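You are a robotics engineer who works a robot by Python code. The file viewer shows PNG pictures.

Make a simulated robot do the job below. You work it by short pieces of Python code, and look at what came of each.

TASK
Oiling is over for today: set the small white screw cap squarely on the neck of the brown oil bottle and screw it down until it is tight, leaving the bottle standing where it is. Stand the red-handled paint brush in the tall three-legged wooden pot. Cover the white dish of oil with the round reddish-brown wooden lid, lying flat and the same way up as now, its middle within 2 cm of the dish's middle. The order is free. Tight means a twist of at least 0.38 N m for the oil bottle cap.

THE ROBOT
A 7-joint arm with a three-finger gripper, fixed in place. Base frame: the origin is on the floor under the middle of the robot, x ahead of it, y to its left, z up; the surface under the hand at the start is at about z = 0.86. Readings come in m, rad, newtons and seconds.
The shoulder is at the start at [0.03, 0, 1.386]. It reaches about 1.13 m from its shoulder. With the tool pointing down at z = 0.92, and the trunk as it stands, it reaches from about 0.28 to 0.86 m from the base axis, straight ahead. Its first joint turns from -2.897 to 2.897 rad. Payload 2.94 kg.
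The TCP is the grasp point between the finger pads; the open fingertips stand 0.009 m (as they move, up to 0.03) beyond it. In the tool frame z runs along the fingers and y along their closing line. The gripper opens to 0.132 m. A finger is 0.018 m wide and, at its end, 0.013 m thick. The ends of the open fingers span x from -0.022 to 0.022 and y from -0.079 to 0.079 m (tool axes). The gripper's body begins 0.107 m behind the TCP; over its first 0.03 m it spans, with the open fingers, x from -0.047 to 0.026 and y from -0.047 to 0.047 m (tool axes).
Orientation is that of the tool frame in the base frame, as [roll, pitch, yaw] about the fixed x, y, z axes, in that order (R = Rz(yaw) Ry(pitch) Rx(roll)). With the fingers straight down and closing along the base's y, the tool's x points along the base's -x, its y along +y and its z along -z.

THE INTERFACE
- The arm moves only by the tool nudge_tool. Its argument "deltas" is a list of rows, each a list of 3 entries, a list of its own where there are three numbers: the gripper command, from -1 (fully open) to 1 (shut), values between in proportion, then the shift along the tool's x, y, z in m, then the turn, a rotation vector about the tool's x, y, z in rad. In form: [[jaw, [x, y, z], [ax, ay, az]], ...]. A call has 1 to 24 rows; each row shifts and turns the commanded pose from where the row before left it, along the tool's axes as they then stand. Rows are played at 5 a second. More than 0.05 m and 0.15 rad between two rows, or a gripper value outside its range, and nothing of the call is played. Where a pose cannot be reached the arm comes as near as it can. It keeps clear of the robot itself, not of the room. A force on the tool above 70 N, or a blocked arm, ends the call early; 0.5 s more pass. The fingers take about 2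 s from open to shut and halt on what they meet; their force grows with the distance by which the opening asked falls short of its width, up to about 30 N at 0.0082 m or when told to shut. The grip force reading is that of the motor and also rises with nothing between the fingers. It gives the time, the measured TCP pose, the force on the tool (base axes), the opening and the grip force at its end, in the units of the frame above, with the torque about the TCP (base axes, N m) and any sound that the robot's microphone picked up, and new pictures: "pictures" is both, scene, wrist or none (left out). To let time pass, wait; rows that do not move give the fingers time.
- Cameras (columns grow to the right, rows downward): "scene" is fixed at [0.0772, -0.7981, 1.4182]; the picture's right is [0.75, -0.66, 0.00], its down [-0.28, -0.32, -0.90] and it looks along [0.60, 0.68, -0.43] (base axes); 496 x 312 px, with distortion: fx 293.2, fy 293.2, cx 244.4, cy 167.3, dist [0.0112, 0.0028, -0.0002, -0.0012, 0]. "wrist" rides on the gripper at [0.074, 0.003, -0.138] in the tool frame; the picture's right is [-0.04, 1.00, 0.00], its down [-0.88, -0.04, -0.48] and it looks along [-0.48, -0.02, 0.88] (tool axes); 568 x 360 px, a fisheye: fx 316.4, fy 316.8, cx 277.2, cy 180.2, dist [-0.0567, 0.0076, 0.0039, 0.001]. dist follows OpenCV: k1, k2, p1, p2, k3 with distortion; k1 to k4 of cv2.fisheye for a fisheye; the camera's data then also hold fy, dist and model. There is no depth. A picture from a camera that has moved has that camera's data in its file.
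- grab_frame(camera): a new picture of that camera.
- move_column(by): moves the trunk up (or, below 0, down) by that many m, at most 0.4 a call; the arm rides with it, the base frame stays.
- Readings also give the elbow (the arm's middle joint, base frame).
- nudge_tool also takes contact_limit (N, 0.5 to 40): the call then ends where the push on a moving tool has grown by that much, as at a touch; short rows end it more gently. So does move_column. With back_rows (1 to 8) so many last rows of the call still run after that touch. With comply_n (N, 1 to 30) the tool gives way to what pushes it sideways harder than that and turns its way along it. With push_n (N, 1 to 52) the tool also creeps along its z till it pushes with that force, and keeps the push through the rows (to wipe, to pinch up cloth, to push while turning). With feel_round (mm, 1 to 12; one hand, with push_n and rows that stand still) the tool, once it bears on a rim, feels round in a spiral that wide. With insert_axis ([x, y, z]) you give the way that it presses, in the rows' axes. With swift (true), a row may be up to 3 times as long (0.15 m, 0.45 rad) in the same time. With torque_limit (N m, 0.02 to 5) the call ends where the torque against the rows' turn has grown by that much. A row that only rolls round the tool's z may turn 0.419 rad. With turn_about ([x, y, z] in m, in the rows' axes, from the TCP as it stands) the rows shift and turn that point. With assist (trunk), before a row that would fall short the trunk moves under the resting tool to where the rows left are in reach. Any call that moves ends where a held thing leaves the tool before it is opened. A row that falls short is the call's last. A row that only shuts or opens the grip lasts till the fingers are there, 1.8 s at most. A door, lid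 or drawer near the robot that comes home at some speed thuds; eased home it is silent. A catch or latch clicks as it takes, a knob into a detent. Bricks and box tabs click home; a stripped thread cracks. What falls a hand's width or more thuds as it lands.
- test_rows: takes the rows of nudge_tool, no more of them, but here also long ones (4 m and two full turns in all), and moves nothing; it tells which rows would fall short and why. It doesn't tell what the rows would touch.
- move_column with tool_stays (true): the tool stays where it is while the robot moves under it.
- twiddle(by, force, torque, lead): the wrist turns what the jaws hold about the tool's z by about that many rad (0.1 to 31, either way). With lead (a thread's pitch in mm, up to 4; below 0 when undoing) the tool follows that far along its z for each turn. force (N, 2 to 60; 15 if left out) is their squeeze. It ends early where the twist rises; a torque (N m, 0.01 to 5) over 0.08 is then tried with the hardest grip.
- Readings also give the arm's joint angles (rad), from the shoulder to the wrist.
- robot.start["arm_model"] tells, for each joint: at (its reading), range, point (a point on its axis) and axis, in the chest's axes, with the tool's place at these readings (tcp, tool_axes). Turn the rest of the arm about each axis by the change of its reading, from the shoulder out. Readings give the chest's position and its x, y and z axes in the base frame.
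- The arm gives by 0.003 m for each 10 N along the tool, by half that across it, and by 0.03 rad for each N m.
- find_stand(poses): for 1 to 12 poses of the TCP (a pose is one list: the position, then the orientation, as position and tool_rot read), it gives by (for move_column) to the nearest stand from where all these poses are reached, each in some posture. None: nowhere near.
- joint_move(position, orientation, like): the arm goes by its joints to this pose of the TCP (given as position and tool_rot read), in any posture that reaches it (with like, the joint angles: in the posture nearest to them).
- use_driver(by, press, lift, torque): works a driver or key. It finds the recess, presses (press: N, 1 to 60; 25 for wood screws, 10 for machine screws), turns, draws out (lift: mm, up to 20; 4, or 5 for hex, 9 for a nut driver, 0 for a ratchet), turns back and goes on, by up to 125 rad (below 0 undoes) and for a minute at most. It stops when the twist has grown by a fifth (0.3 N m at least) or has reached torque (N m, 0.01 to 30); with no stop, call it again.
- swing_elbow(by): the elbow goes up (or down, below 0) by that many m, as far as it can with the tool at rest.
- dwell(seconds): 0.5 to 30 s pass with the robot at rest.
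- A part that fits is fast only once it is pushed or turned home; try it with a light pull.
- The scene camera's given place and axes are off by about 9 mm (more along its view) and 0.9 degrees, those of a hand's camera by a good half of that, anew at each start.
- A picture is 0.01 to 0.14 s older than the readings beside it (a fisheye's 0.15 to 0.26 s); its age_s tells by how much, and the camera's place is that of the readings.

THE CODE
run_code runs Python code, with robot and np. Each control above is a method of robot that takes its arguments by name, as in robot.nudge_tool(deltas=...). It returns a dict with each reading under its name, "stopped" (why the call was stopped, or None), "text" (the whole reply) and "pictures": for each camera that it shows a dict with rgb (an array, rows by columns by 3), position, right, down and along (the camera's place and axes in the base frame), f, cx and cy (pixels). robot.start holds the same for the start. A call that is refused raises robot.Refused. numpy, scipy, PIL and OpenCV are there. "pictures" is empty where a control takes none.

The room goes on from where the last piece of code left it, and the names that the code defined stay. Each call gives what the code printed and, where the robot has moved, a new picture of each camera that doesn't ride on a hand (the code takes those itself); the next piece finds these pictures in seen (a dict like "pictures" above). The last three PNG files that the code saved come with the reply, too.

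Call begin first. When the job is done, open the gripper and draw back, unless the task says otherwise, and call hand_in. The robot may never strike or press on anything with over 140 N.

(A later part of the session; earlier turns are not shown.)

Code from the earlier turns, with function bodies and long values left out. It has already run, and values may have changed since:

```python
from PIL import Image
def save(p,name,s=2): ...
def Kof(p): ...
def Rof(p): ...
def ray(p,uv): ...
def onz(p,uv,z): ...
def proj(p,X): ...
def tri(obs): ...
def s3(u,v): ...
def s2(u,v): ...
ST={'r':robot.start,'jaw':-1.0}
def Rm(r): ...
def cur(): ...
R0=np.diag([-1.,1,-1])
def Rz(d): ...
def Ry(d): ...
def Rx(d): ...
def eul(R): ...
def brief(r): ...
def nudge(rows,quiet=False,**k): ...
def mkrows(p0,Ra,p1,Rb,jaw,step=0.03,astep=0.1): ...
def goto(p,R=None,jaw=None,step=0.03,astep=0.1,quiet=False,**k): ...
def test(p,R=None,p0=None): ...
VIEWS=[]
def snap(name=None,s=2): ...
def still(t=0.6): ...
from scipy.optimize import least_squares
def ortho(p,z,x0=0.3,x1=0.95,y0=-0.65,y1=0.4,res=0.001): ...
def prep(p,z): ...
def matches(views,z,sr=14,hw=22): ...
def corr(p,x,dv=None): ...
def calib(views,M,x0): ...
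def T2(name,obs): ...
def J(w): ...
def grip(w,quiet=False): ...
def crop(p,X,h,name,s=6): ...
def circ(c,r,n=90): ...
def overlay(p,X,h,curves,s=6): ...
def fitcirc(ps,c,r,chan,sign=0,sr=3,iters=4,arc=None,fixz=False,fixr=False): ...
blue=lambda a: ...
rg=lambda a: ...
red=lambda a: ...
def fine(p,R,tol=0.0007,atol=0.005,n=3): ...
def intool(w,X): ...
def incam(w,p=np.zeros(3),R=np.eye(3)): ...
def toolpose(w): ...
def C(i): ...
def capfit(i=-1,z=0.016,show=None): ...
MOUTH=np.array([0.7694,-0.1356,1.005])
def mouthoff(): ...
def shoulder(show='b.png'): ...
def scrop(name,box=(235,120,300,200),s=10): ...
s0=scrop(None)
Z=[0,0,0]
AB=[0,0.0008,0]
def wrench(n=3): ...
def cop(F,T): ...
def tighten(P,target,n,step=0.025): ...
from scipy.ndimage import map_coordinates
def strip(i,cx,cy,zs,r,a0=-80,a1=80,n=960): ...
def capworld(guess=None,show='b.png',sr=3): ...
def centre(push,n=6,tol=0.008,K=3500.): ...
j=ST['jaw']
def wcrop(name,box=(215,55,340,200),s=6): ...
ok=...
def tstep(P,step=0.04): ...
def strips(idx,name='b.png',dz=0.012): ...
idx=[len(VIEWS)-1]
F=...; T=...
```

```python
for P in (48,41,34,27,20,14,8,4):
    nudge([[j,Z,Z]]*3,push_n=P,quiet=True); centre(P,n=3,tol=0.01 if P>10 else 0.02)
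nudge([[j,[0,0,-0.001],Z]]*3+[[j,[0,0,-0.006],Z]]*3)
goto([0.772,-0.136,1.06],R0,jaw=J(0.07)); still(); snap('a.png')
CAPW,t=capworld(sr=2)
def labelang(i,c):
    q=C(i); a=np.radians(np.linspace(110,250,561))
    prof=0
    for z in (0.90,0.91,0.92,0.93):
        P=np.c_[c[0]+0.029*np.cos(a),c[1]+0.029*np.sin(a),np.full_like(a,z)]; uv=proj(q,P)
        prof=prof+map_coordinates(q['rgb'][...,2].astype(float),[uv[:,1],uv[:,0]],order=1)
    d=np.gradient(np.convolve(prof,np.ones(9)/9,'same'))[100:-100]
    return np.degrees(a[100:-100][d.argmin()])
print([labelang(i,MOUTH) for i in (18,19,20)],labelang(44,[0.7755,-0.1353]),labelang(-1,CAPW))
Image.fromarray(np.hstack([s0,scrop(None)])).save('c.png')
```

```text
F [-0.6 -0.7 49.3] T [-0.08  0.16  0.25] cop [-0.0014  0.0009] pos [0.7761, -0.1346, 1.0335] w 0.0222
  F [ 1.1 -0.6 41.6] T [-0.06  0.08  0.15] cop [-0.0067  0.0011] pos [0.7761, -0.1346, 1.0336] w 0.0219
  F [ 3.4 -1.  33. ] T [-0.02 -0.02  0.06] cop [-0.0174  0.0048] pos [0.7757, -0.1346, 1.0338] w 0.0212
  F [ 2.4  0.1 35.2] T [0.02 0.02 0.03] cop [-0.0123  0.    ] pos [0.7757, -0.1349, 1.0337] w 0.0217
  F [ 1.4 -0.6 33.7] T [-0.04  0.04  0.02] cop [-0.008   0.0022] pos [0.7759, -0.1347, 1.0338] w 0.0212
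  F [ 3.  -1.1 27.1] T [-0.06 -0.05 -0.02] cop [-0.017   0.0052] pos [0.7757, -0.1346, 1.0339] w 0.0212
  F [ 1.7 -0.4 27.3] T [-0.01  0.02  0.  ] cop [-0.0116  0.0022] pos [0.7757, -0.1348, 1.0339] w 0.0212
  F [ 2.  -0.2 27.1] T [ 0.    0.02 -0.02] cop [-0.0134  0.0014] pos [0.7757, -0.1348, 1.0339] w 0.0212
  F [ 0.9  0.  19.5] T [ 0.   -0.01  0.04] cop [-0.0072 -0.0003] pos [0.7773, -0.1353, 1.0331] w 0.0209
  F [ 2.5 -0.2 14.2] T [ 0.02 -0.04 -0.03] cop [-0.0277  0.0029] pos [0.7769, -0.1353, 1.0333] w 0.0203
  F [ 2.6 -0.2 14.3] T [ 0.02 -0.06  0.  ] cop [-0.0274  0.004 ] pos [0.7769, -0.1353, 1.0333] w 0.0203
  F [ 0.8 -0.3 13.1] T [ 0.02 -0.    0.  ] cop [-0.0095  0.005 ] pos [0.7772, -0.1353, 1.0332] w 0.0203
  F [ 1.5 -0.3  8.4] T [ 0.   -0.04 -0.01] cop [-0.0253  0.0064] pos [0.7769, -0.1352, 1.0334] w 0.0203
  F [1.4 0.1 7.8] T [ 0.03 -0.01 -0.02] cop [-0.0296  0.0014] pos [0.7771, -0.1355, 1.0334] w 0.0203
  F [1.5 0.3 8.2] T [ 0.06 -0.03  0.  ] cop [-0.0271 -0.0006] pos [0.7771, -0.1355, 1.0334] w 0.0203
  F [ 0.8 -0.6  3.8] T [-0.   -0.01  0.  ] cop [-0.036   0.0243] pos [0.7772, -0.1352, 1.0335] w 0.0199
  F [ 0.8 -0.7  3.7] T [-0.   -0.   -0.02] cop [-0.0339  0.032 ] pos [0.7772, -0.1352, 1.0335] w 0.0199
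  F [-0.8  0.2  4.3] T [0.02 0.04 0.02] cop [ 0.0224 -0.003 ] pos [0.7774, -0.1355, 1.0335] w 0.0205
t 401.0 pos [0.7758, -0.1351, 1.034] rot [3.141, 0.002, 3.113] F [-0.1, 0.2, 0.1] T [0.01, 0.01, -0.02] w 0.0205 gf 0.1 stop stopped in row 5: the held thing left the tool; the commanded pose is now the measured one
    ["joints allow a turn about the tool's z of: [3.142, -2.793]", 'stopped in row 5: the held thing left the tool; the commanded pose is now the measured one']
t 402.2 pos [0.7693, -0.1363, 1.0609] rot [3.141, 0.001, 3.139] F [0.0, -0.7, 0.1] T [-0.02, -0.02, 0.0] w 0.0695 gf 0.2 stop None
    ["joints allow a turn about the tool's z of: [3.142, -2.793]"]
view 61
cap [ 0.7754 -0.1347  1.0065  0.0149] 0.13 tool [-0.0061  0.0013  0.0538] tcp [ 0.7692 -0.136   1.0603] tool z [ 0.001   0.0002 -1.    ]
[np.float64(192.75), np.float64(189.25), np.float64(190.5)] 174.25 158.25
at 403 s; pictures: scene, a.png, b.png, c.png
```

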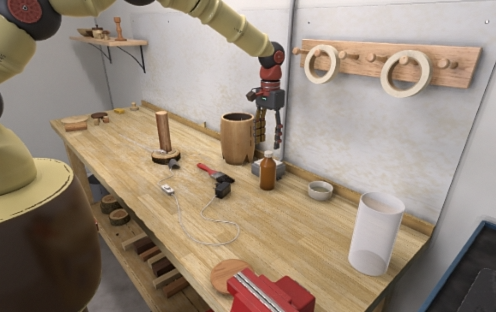

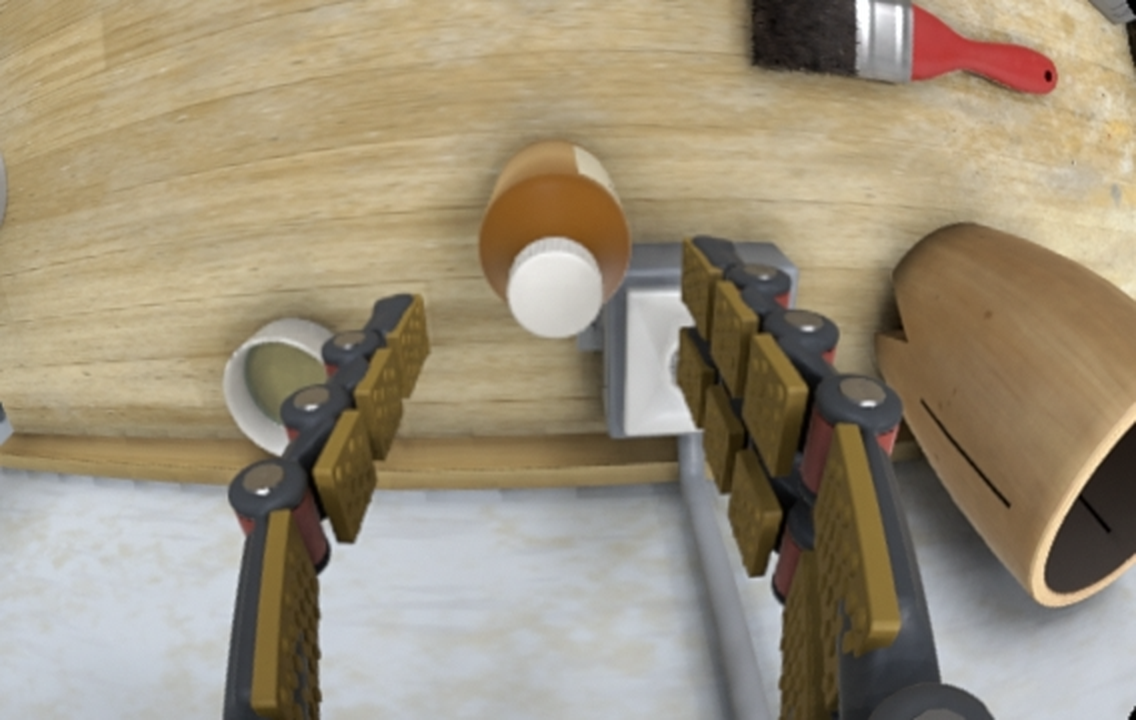

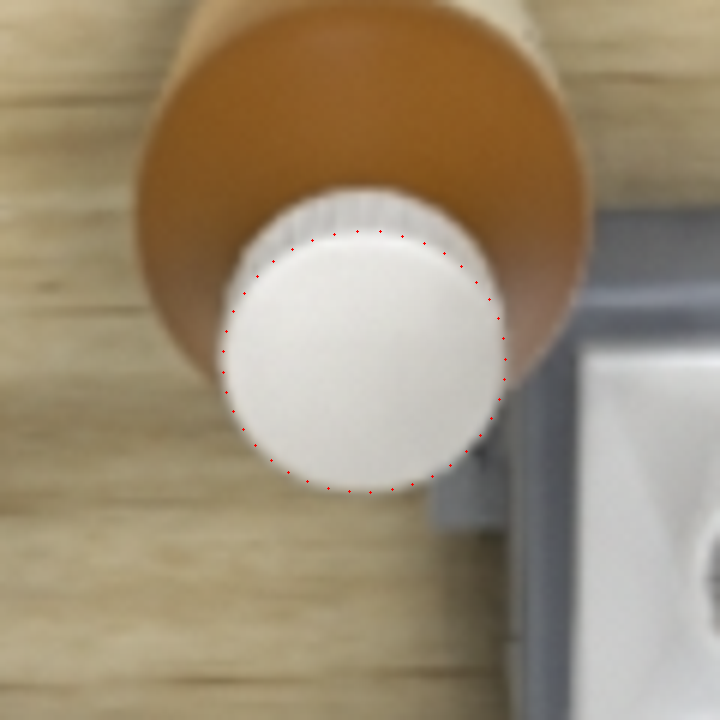

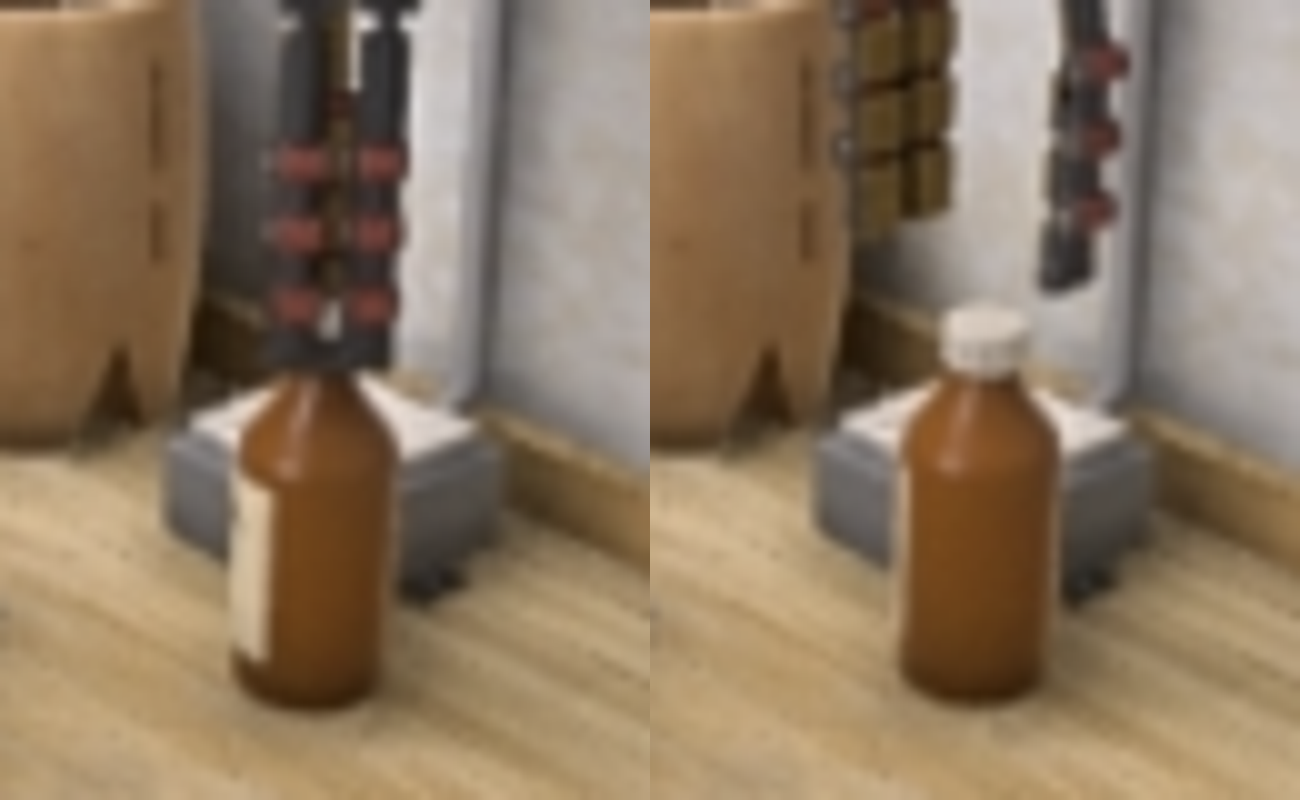

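```python
Ra=Rz(-16)@R0
goto([CAPW[0],CAPW[1]-0.0005,1.05],Ra,jaw=J(0.08),quiet=True); still(); snap(); CAPW,t=capworld(sr=2)
nudge([[J(0.08),[t[0],t[1]-0.0008,0],Z]],quiet=True)
r=nudge([[J(0.08),[0,0,0.005],Z]]*17,contact_limit=3)
if not r['stopped']:
    nudge([[J(w),Z,Z] for w in (0.072,0.066,0.062,0.058,0.054)]+[[J(0.054),Z,Z]]*5)
still(); snap('a.png'); scrop('c.png'); print(wrench(2))
```

```text
view 62
cap [ 0.7764 -0.1339  1.0065  0.0149] 0.13 tool [-0.     -0.0002  0.0434] tcp [ 0.7766 -0.1336  1.0499] tool z [-0.0037 -0.0008 -1.    ]
t 408.8 pos [0.7748, -0.136, 0.9636] rot [-3.141, -0.003, 2.867] F [-0.4, 0.7, 0.4] T [0.01, 0.01, -0.01] w 0.0799 gf 0.0 stop None
    ["joints allow a turn about the tool's z of: [2.793, -2.967]"]
t 411.9 pos [0.7753, -0.1362, 0.9641] rot [-3.136, 0.0, 2.868] F [0.7, 0.1, 0.1] T [0.03, -0.02, -0.03] w 0.0591 gf 17.2 stop None
    ['mean force: [0.03, 0.36, 0.09]', "joints allow a turn about the tool's z of: [2.793, -2.967]"]
view 63
(array([ 0.   ,  0.39 , -0.045]), array([-0.01,  0.01,  0.  ]))
at 414 s; pictures: scene, b.png, a.png, c.png
```

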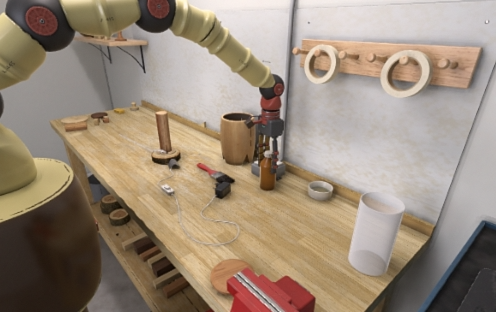

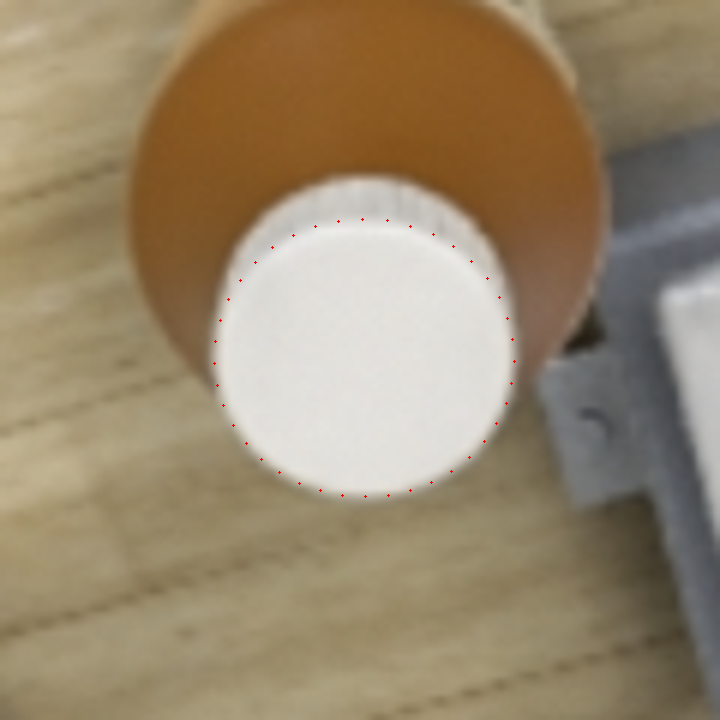

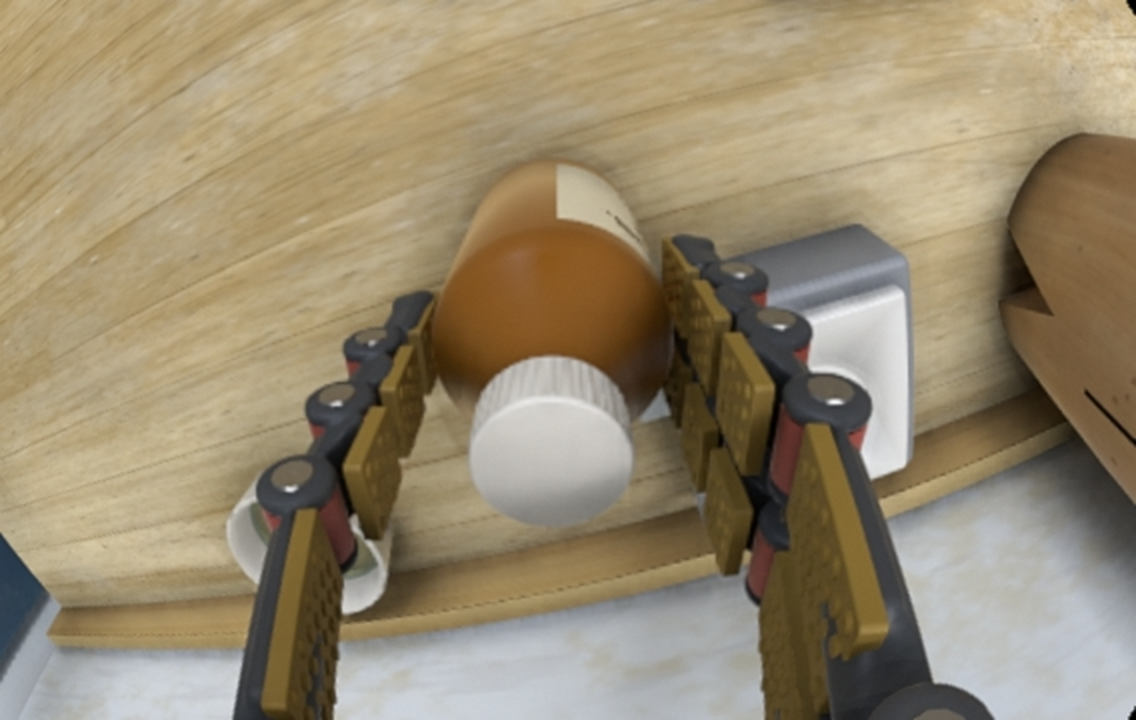

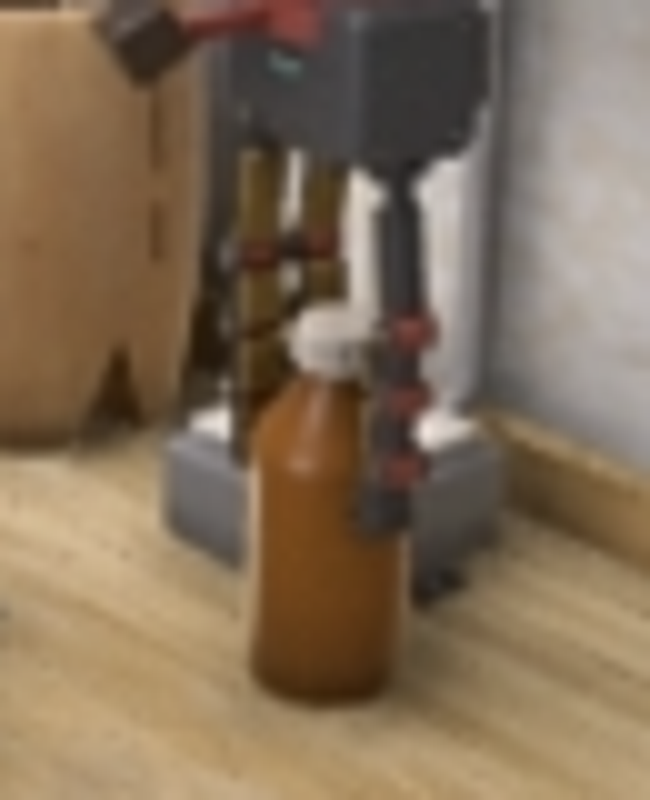

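```python
j=ST['jaw']; p,R=cur()
nudge(mkrows(p,R,p+np.array([-0.006,-0.0005,0]),Rz(31)@R,j,astep=0.05))
print(wrench(2))
nudge([[J(w),Z,Z] for w in (0.058,0.062,0.066,0.072,0.08)]+[[J(0.08),Z,Z]]*3)
nudge([[J(0.08),[0,0,-0.012],Z]]*8)
goto([0.771,-0.137,1.06],R0,jaw=-1); still(); snap('a.png')
CAPW,t=capworld([0.7695,-0.1355],sr=3); print(labelang(-1,CAPW))
Image.fromarray(np.hstack([s0,scrop(None)])).save('c.png')
```

```text
t 416.1 pos [0.7709, -0.1355, 0.9655] rot [-3.137, 0.001, -2.879] F [0.6, -0.6, 1.8] T [-0.04, 0.01, 0.0] w 0.0591 gf 17.4 stop None
    ["joints allow a turn about the tool's z of: [3.316, -2.443]"]
(array([0.18 , 0.35 , 2.585]), array([ 0.005, -0.02 ,  0.005]))
t 419.0 pos [0.7718, -0.1365, 0.964] rot [-3.139, -0.002, -2.877] F [-0.9, 0.0, 0.6] T [0.0, -0.01, 0.03] w 0.0804 gf 0.1 stop None
    ['mean force: [0.09, 0.36, 0.51]', "joints allow a turn about the tool's z of: [3.316, -2.443]"]
t 421.1 pos [0.7713, -0.1362, 1.0611] rot [-3.139, 0.0, -2.877] F [0.5, -0.1, 0.7] T [-0.01, -0.04, 0.0] w 0.0804 gf 0.0 stop None
    ["joints allow a turn about the tool's z of: [3.316, -2.443]"]
t 422.7 pos [0.7708, -0.1363, 1.0599] rot [3.138, -0.003, 3.138] F [0.5, -0.1, 0.7] T [-0.06, 0.0, 0.0] w 0.132 gf 0.5 stop None
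    ["joints allow a turn about the tool's z of: [3.142, -2.793]"]
view 64
cap [ 0.7702 -0.1356  1.0065  0.0156] 0.51 tool [0.0004 0.0009 0.0534] tcp [ 0.7708 -0.1368  1.0599] tool z [-0.0019  0.0047 -1.    ]
191.5
at 423 s; pictures: scene, a.png, b.png, c.png
```

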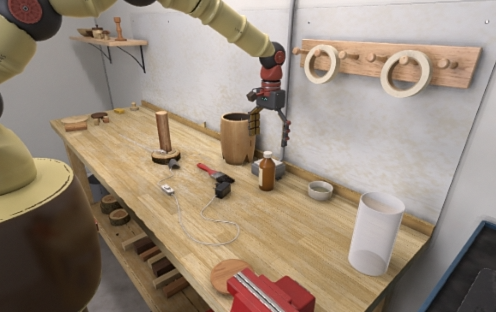

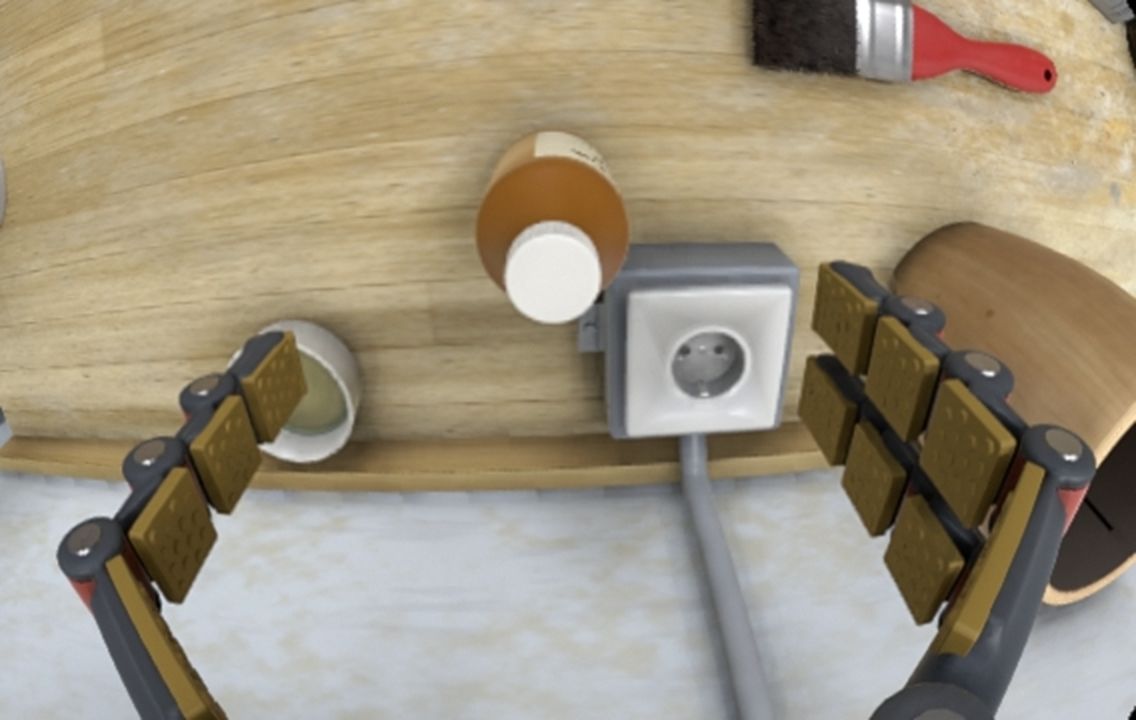

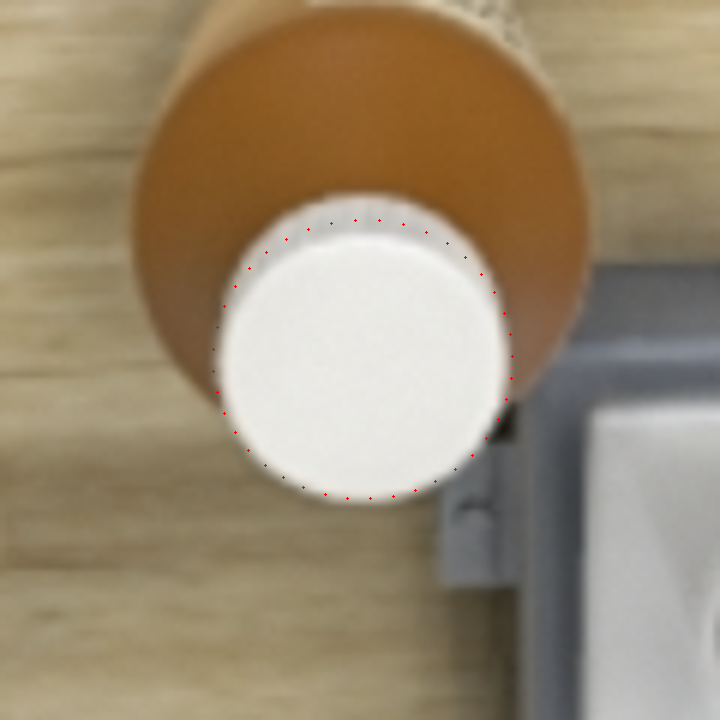

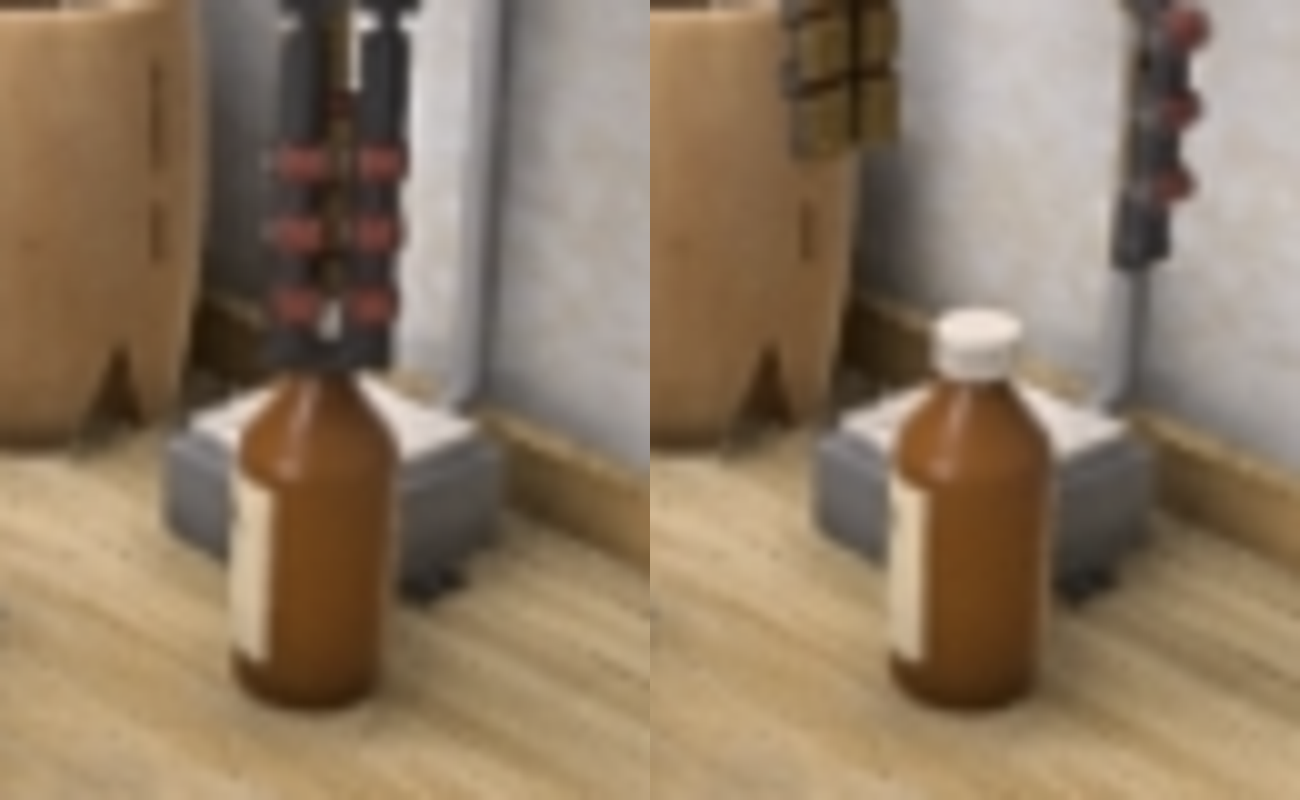

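```python
goto([0.72,-0.10,1.12],R0,jaw=J(0.05),quiet=True)
goto([0.76,0.13,1.14],R0,quiet=True); still(); snap('a.png'); ia=len(VIEWS)-1
Rp=Ry(-6)@Rz(-90)@R0
test([0.84,0.07,1.13],Rp)
goto([0.76,0.07,1.14],Rp,quiet=True)
goto([0.845,0.065,1.12],Rp); still(); snap('b.png'); ib=len(VIEWS)-1
px,e=fitcirc([C(i) for i in (2,ia,ib)],[0.857,0.132,1.055],0.052,red,1,sr=5); print(px,e)
Image.fromarray(np.hstack([overlay(C(i),px[:3],110,[(circ(px[:3],px[3],60),(0,255,0))],s=3) for i in (ia,ib)])).save('c.png')
```

```text
view 65
every row is in reach
t 433.3 pos [0.8443, 0.0661, 1.1182] rot [3.04, -0.002, 1.571] F [-0.6, -1.0, 0.5] T [0.01, 0.02, 0.03] w 0.0504 gf 0.1 stop None
    ["joints allow a turn about the tool's z of: [1.222, -4.538]"]
view 66
Traceback (most recent call last):
  File "code40", line 8, in <module>
    px,e=fitcirc([C(i) for i in (2,ia,ib)],[0.857,0.132,1.055],0.052,red,1,sr=5); print(px,e)
         ~~~~~~~^^^^^^^^^^^^^^^^^^^^^^^^^^^^^^^^^^^^^^^^^^^^^^^^^^^^^^^^^^^^^^^^
  File "code11", line 38, in fitcirc
    s=least_squares(f,x,loss='soft_l1',f_scale=0.3,x_scale=0.001); x=s.x
  File "code11", line 35, in f
    H=p['position']+d*((y[2]-p['position'][2])/d[:,2])[:,None]
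                                               ~^^^^^
IndexError: too many indices for array: array is 1-dimensional, but 2 were indexed
at 434 s; pictures: scene, a.png, b.png
```

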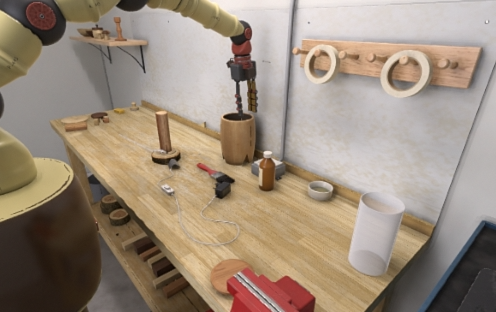

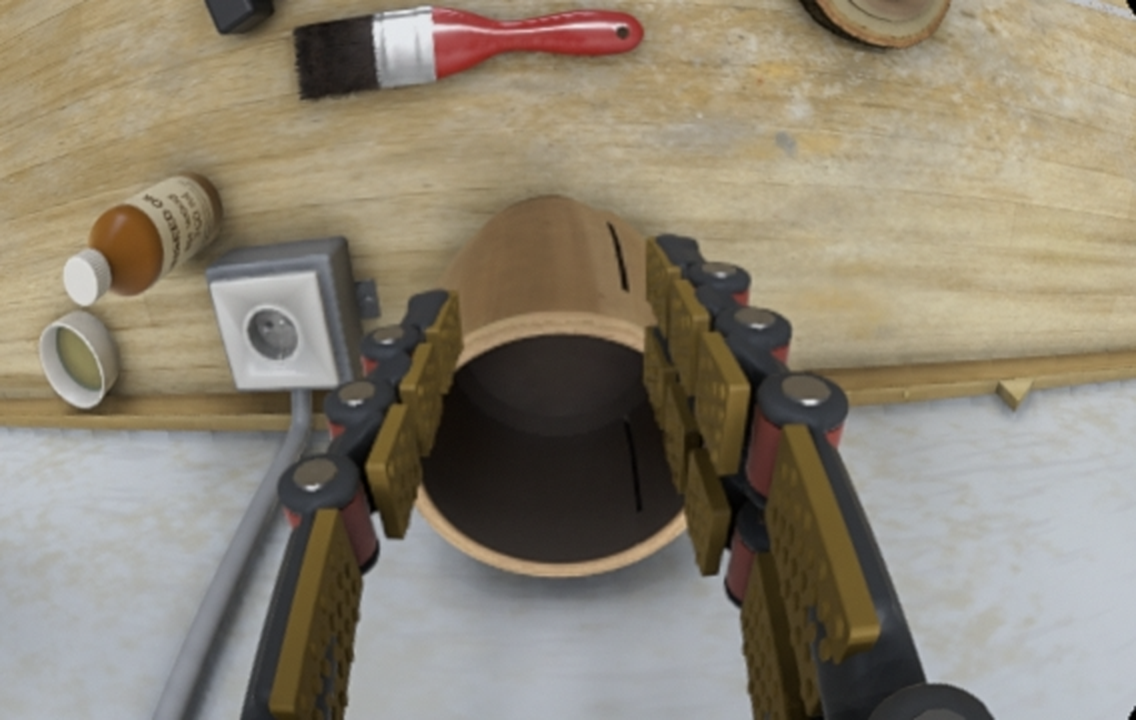

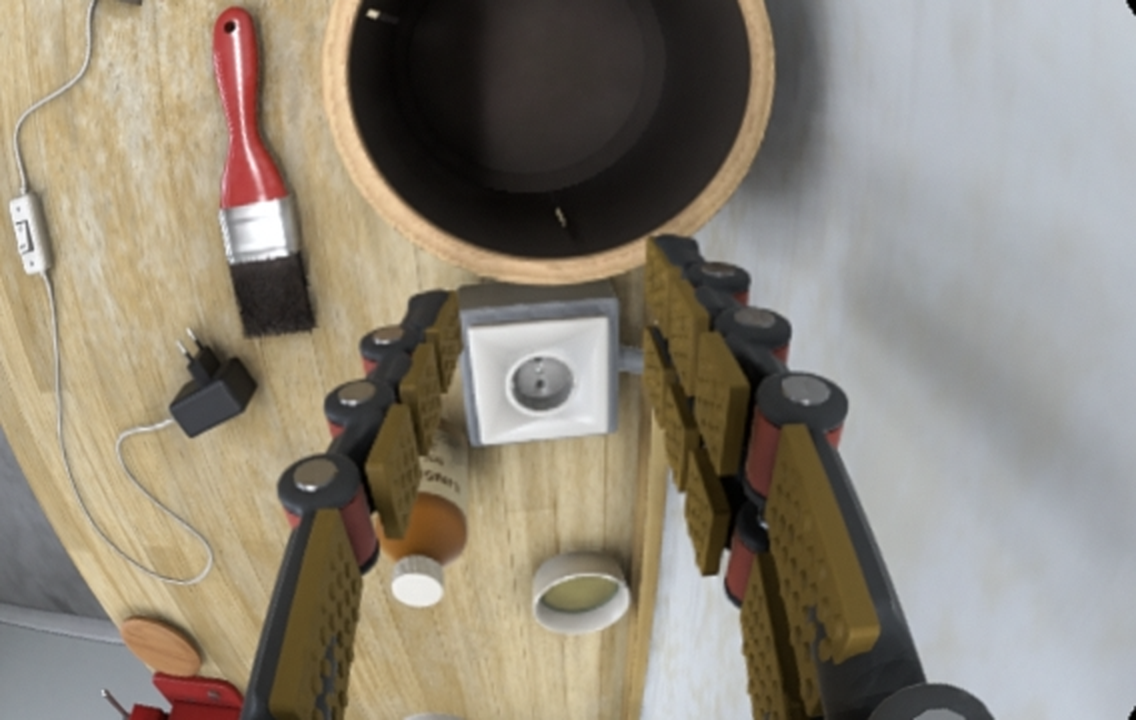

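```python
def fitpts(obs,x0):
    ob=[(C(i),ray(C(i),[s2(*a) for a in pts])) for i,pts in obs]
    def f(y):
        return np.concatenate([np.linalg.norm((p['position']+d*((y[2]-p['position'][2])/d[:,2])[:,None])[:,:2]-y[:2],axis=1)-y[3] for p,d in ob])
    s=least_squares(f,x0,x_scale=0.001); return s.x,np.abs(s.fun).max()
pin,e=fitpts([(ia,[(555,333),(470,362),(640,352),(555,562),(425,478),(470,540),(650,535)]),(ib,[(348,70),(400,200),(550,257),(700,190),(750,60)])],[0.857,0.132,1.055,0.055]); print('inner rim',pin,e)
pout,e=fitpts([(ia,[(555,311),(470,335),(555,578),(430,522),(670,540)]),(ib,[(322,70),(380,213),(550,281),(720,207),(776,60)])],[0.857,0.132,1.055,0.06]); print('outer rim',pout,e)
pf,e=fitpts([(ia,[(560,436),(500,420),(620,415),(465,385)]),(ib,[(540,193),(665,70),(620,160),(450,160),(405,80)])],[0.857,0.132,0.89,0.06]); print('floor',pf,e)
a=VIEWS[ib]['rgb']; Image.fromarray(np.clip(a[0:150,150:400].astype(float)*3,0,255).astype(np.uint8)).resize((1000,600),Image.BICUBIC).save('a.png')
T2('hole',[(ia,(622,33)),(ib,(230,27)),(64,(1048,76)),(18,(1048,185))])
o,_=ortho(C(18),0.872,0.60,0.78,-0.08,0.24,0.00025); Image.fromarray(o).save('b.png')
o,_=ortho(C(ib),0.872,0.60,0.78,-0.08,0.24,0.00025); Image.fromarray(o).save('c.png')
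```

```text
inner rim [0.8556 0.1324 1.0603 0.0609] 0.001307707317051189
outer rim [0.8566 0.1332 1.0597 0.0704] 0.0015707230160565966
floor [0.8602 0.131  0.9413 0.0637] 0.002170589345368623
hole [0.682  0.181  0.8759] [(0.5, -0.0), (-0.0, 0.2), (-0.8, -0.9), (0.5, 1.0)]
at 434 s; pictures: a.png, b.png, c.png
```

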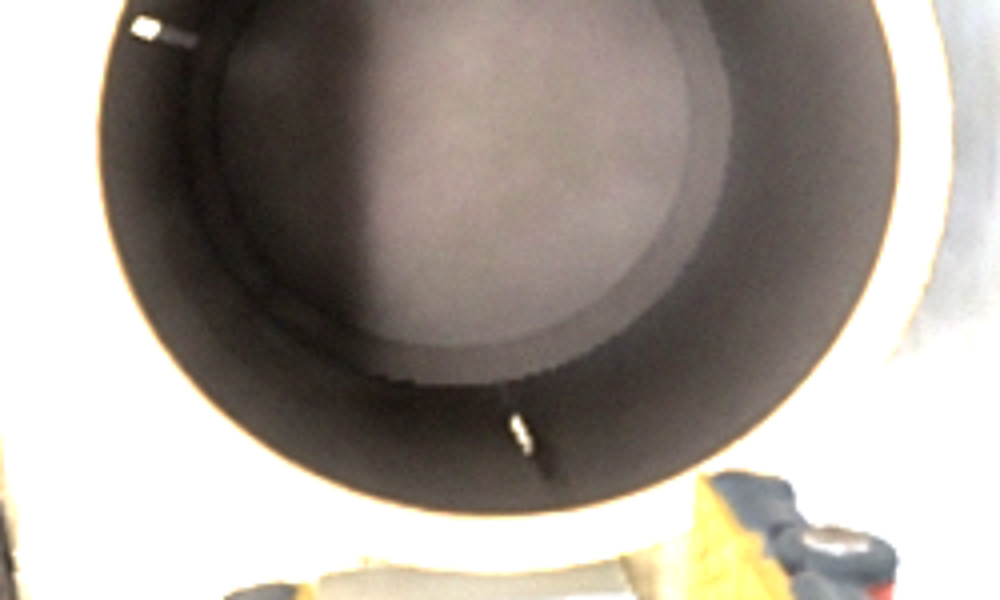

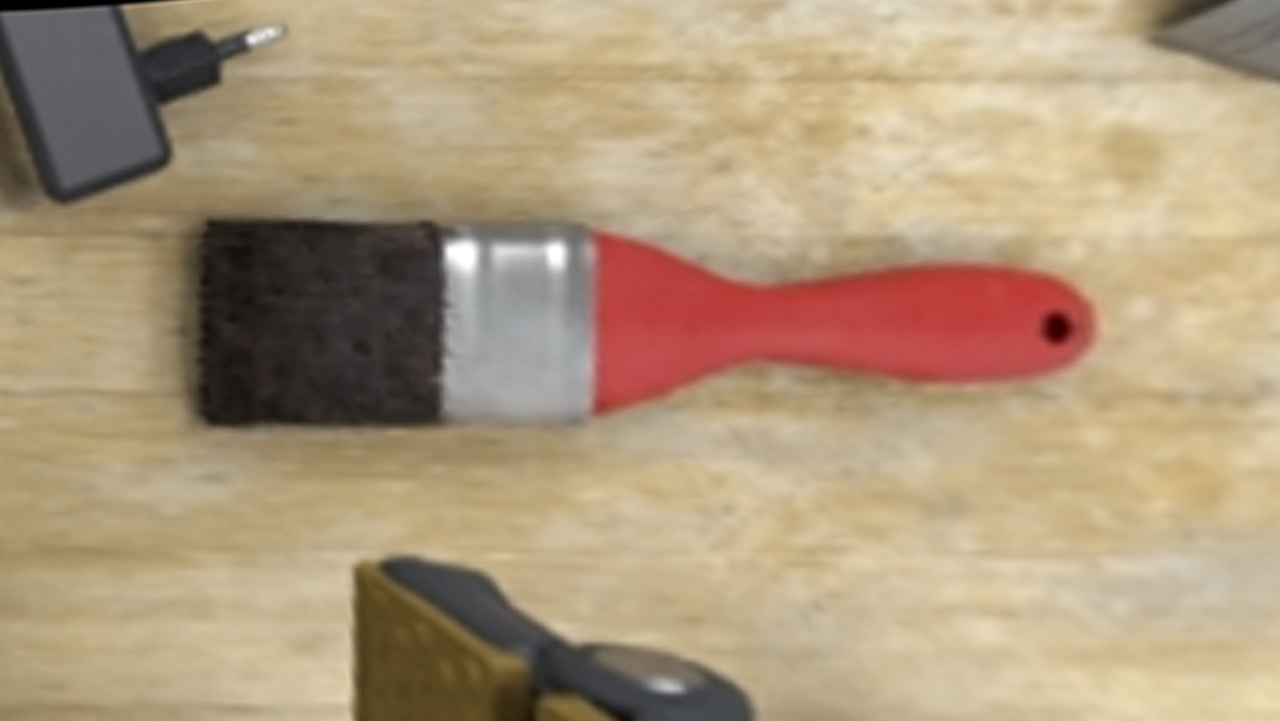

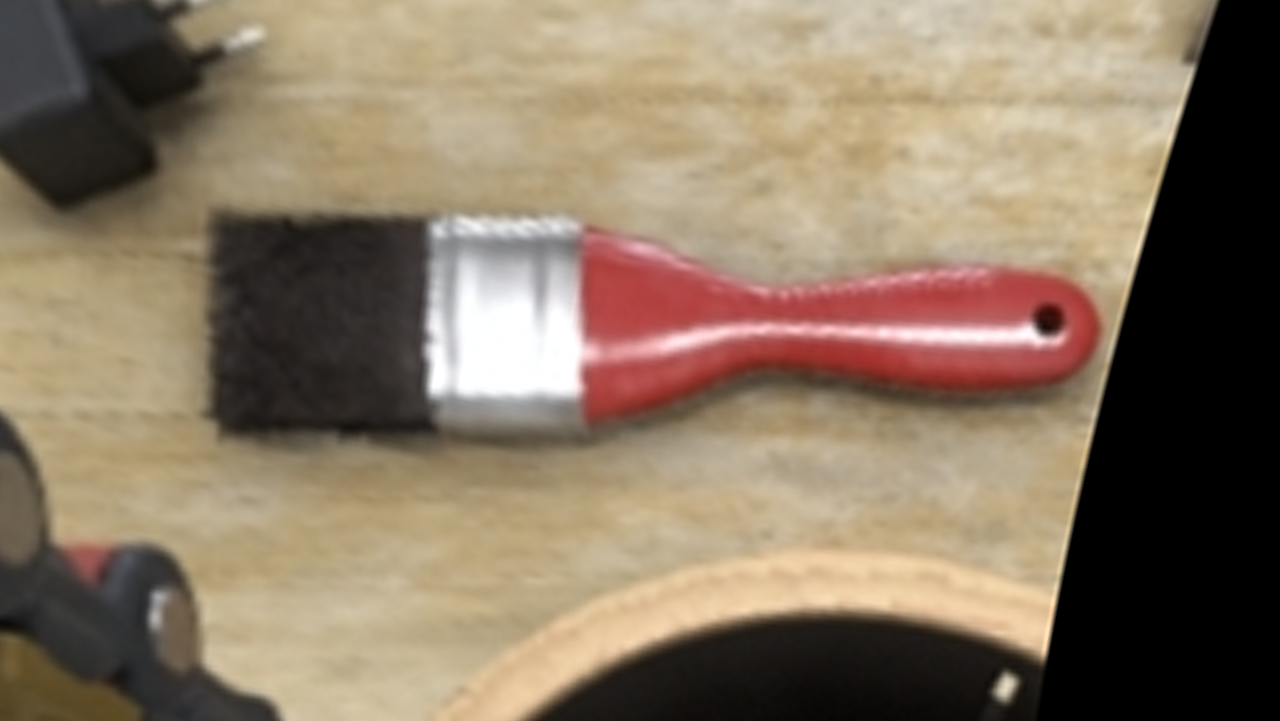

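```python
Rq=Ry(-6)@Rx(15)@Rz(-90)@R0
print(Rq[:,2])
goto([0.845,0.10,1.15],Rq); still(); snap(); i1=len(VIEWS)-1
goto([0.845,0.16,1.15],Rq); still(); snap(); i2=len(VIEWS)-1
def bright(i,name):
    a=VIEWS[i]['rgb']; a=(np.clip(a.astype(float)/110,0,1)**0.8*255).astype(np.uint8); Image.fromarray(a).resize((1136,720),Image.BICUBIC).save(name)
bright(i1,'a.png'); bright(i2,'b.png'); bright(ia,'c.png')
```

```text
[ 0.101   0.2588 -0.9606]
t 435.6 pos [0.8447, 0.0997, 1.151] rot [3.036, -0.253, 1.599] F [0.1, 0.1, -0.3] T [0.0, 0.02, 0.02] w 0.0504 gf 0.1 stop None
    ["joints allow a turn about the tool's z of: [1.396, -4.538]"]
view 67
t 437.3 pos [0.8455, 0.1587, 1.1507] rot [3.03, -0.259, 1.602] F [-0.7, -0.1, -0.5] T [0.0, 0.0, -0.02] w 0.0504 gf 0.0 stop None
    ["joints allow a turn about the tool's z of: [1.396, -4.538]"]
view 68
at 438 s; pictures: scene, a.png, b.png, c.png
```

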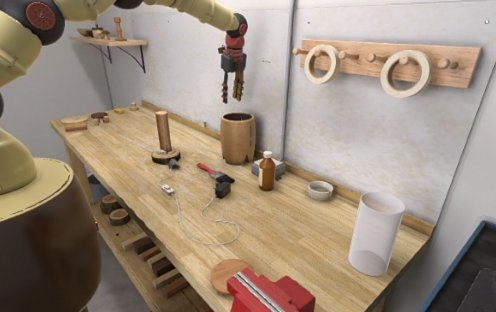

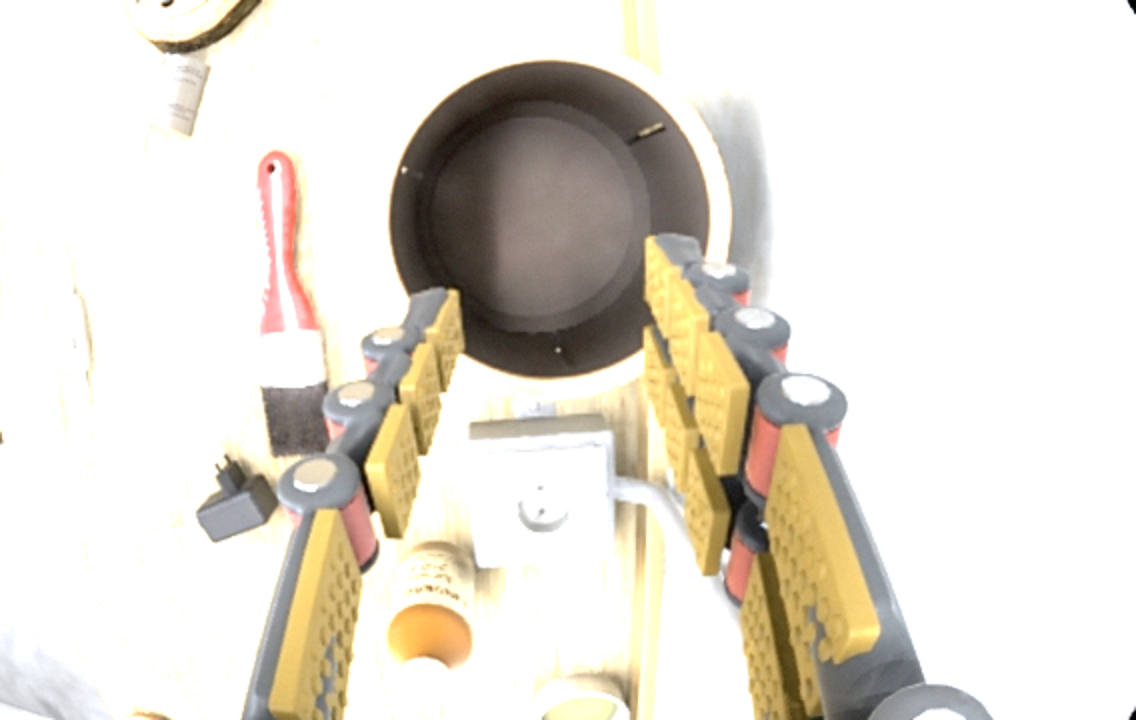

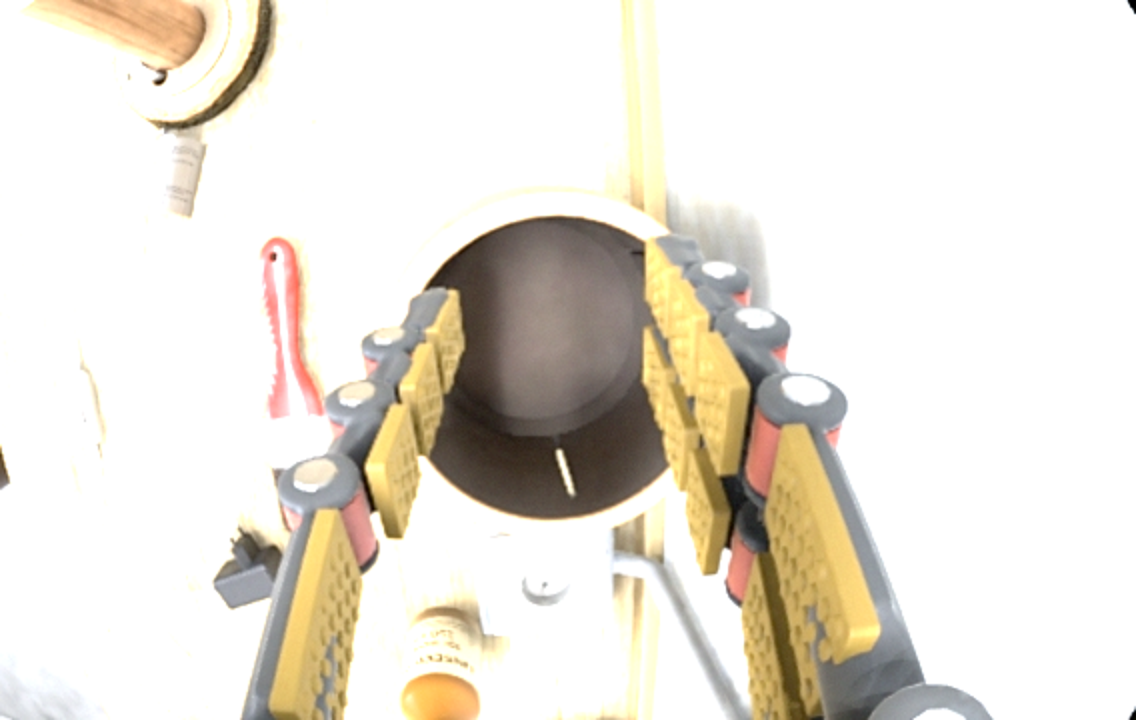

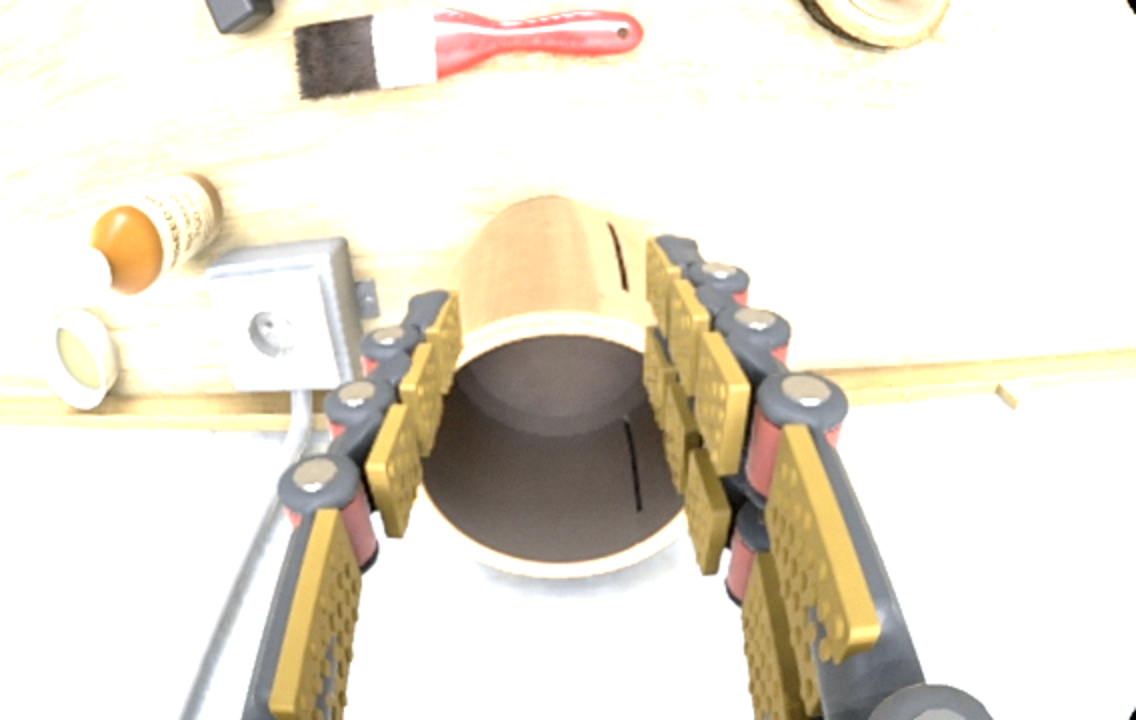

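```python
def s4(u,v): return (2*((u+.5)/4+150)-.5,2*((v+.5)/4)-.5)
print(fitpts([(i1,[(530,116),(632,215),(530,317),(432,215),(603,147),(603,287)]),(i2,[(530,419),(630,320),(600,388)]),(ia,[(555,417),(500,400),(610,398)]),(ib,[s4(455,345),s4(688,120),s4(620,280),s4(220,120)])],[0.857,0.132,0.92,0.056]))
print(fitpts([(i1,[(535,100),(650,215),(535,333),(417,215)]),(i2,[(530,436),(610,405)]),(ia,[(560,436),(500,420),(620,415)]),(ib,[s4(455,385),s4(732,120),s4(660,300),s4(188,120)])],[0.857,0.132,0.92,0.056]))
print(fitpts([(i1,[(550,61),(709,215),(555,377),(391,215)]),(i2,[(550,216),(555,518)]),(ia,[(555,333),(555,562)]),(ib,[(348,70),(550,257),(750,60)])],[0.857,0.132,1.06,0.06]))
goto([0.74,0.10,1.16],Rz(-90)@R0)
```

```text
(array([0.8555, 0.1318, 0.9364, 0.0571]), np.float64(0.0023908245488315147))
(array([0.8568, 0.1321, 0.943 , 0.0658]), np.float64(0.0018574699523443983))
(array([0.8561, 0.1323, 1.0592, 0.0613]), np.float64(0.0007488635039251054))
t 439.5 pos [0.7403, 0.0991, 1.1592] rot [-3.142, -0.002, 1.567] F [0.3, -0.9, -0.2] T [0.04, 0.0, -0.02] w 0.0504 gf 0.1 stop None
    ["joints allow a turn about the tool's z of: [1.222, -4.712]"]
at 440 s; pictures: scene
```

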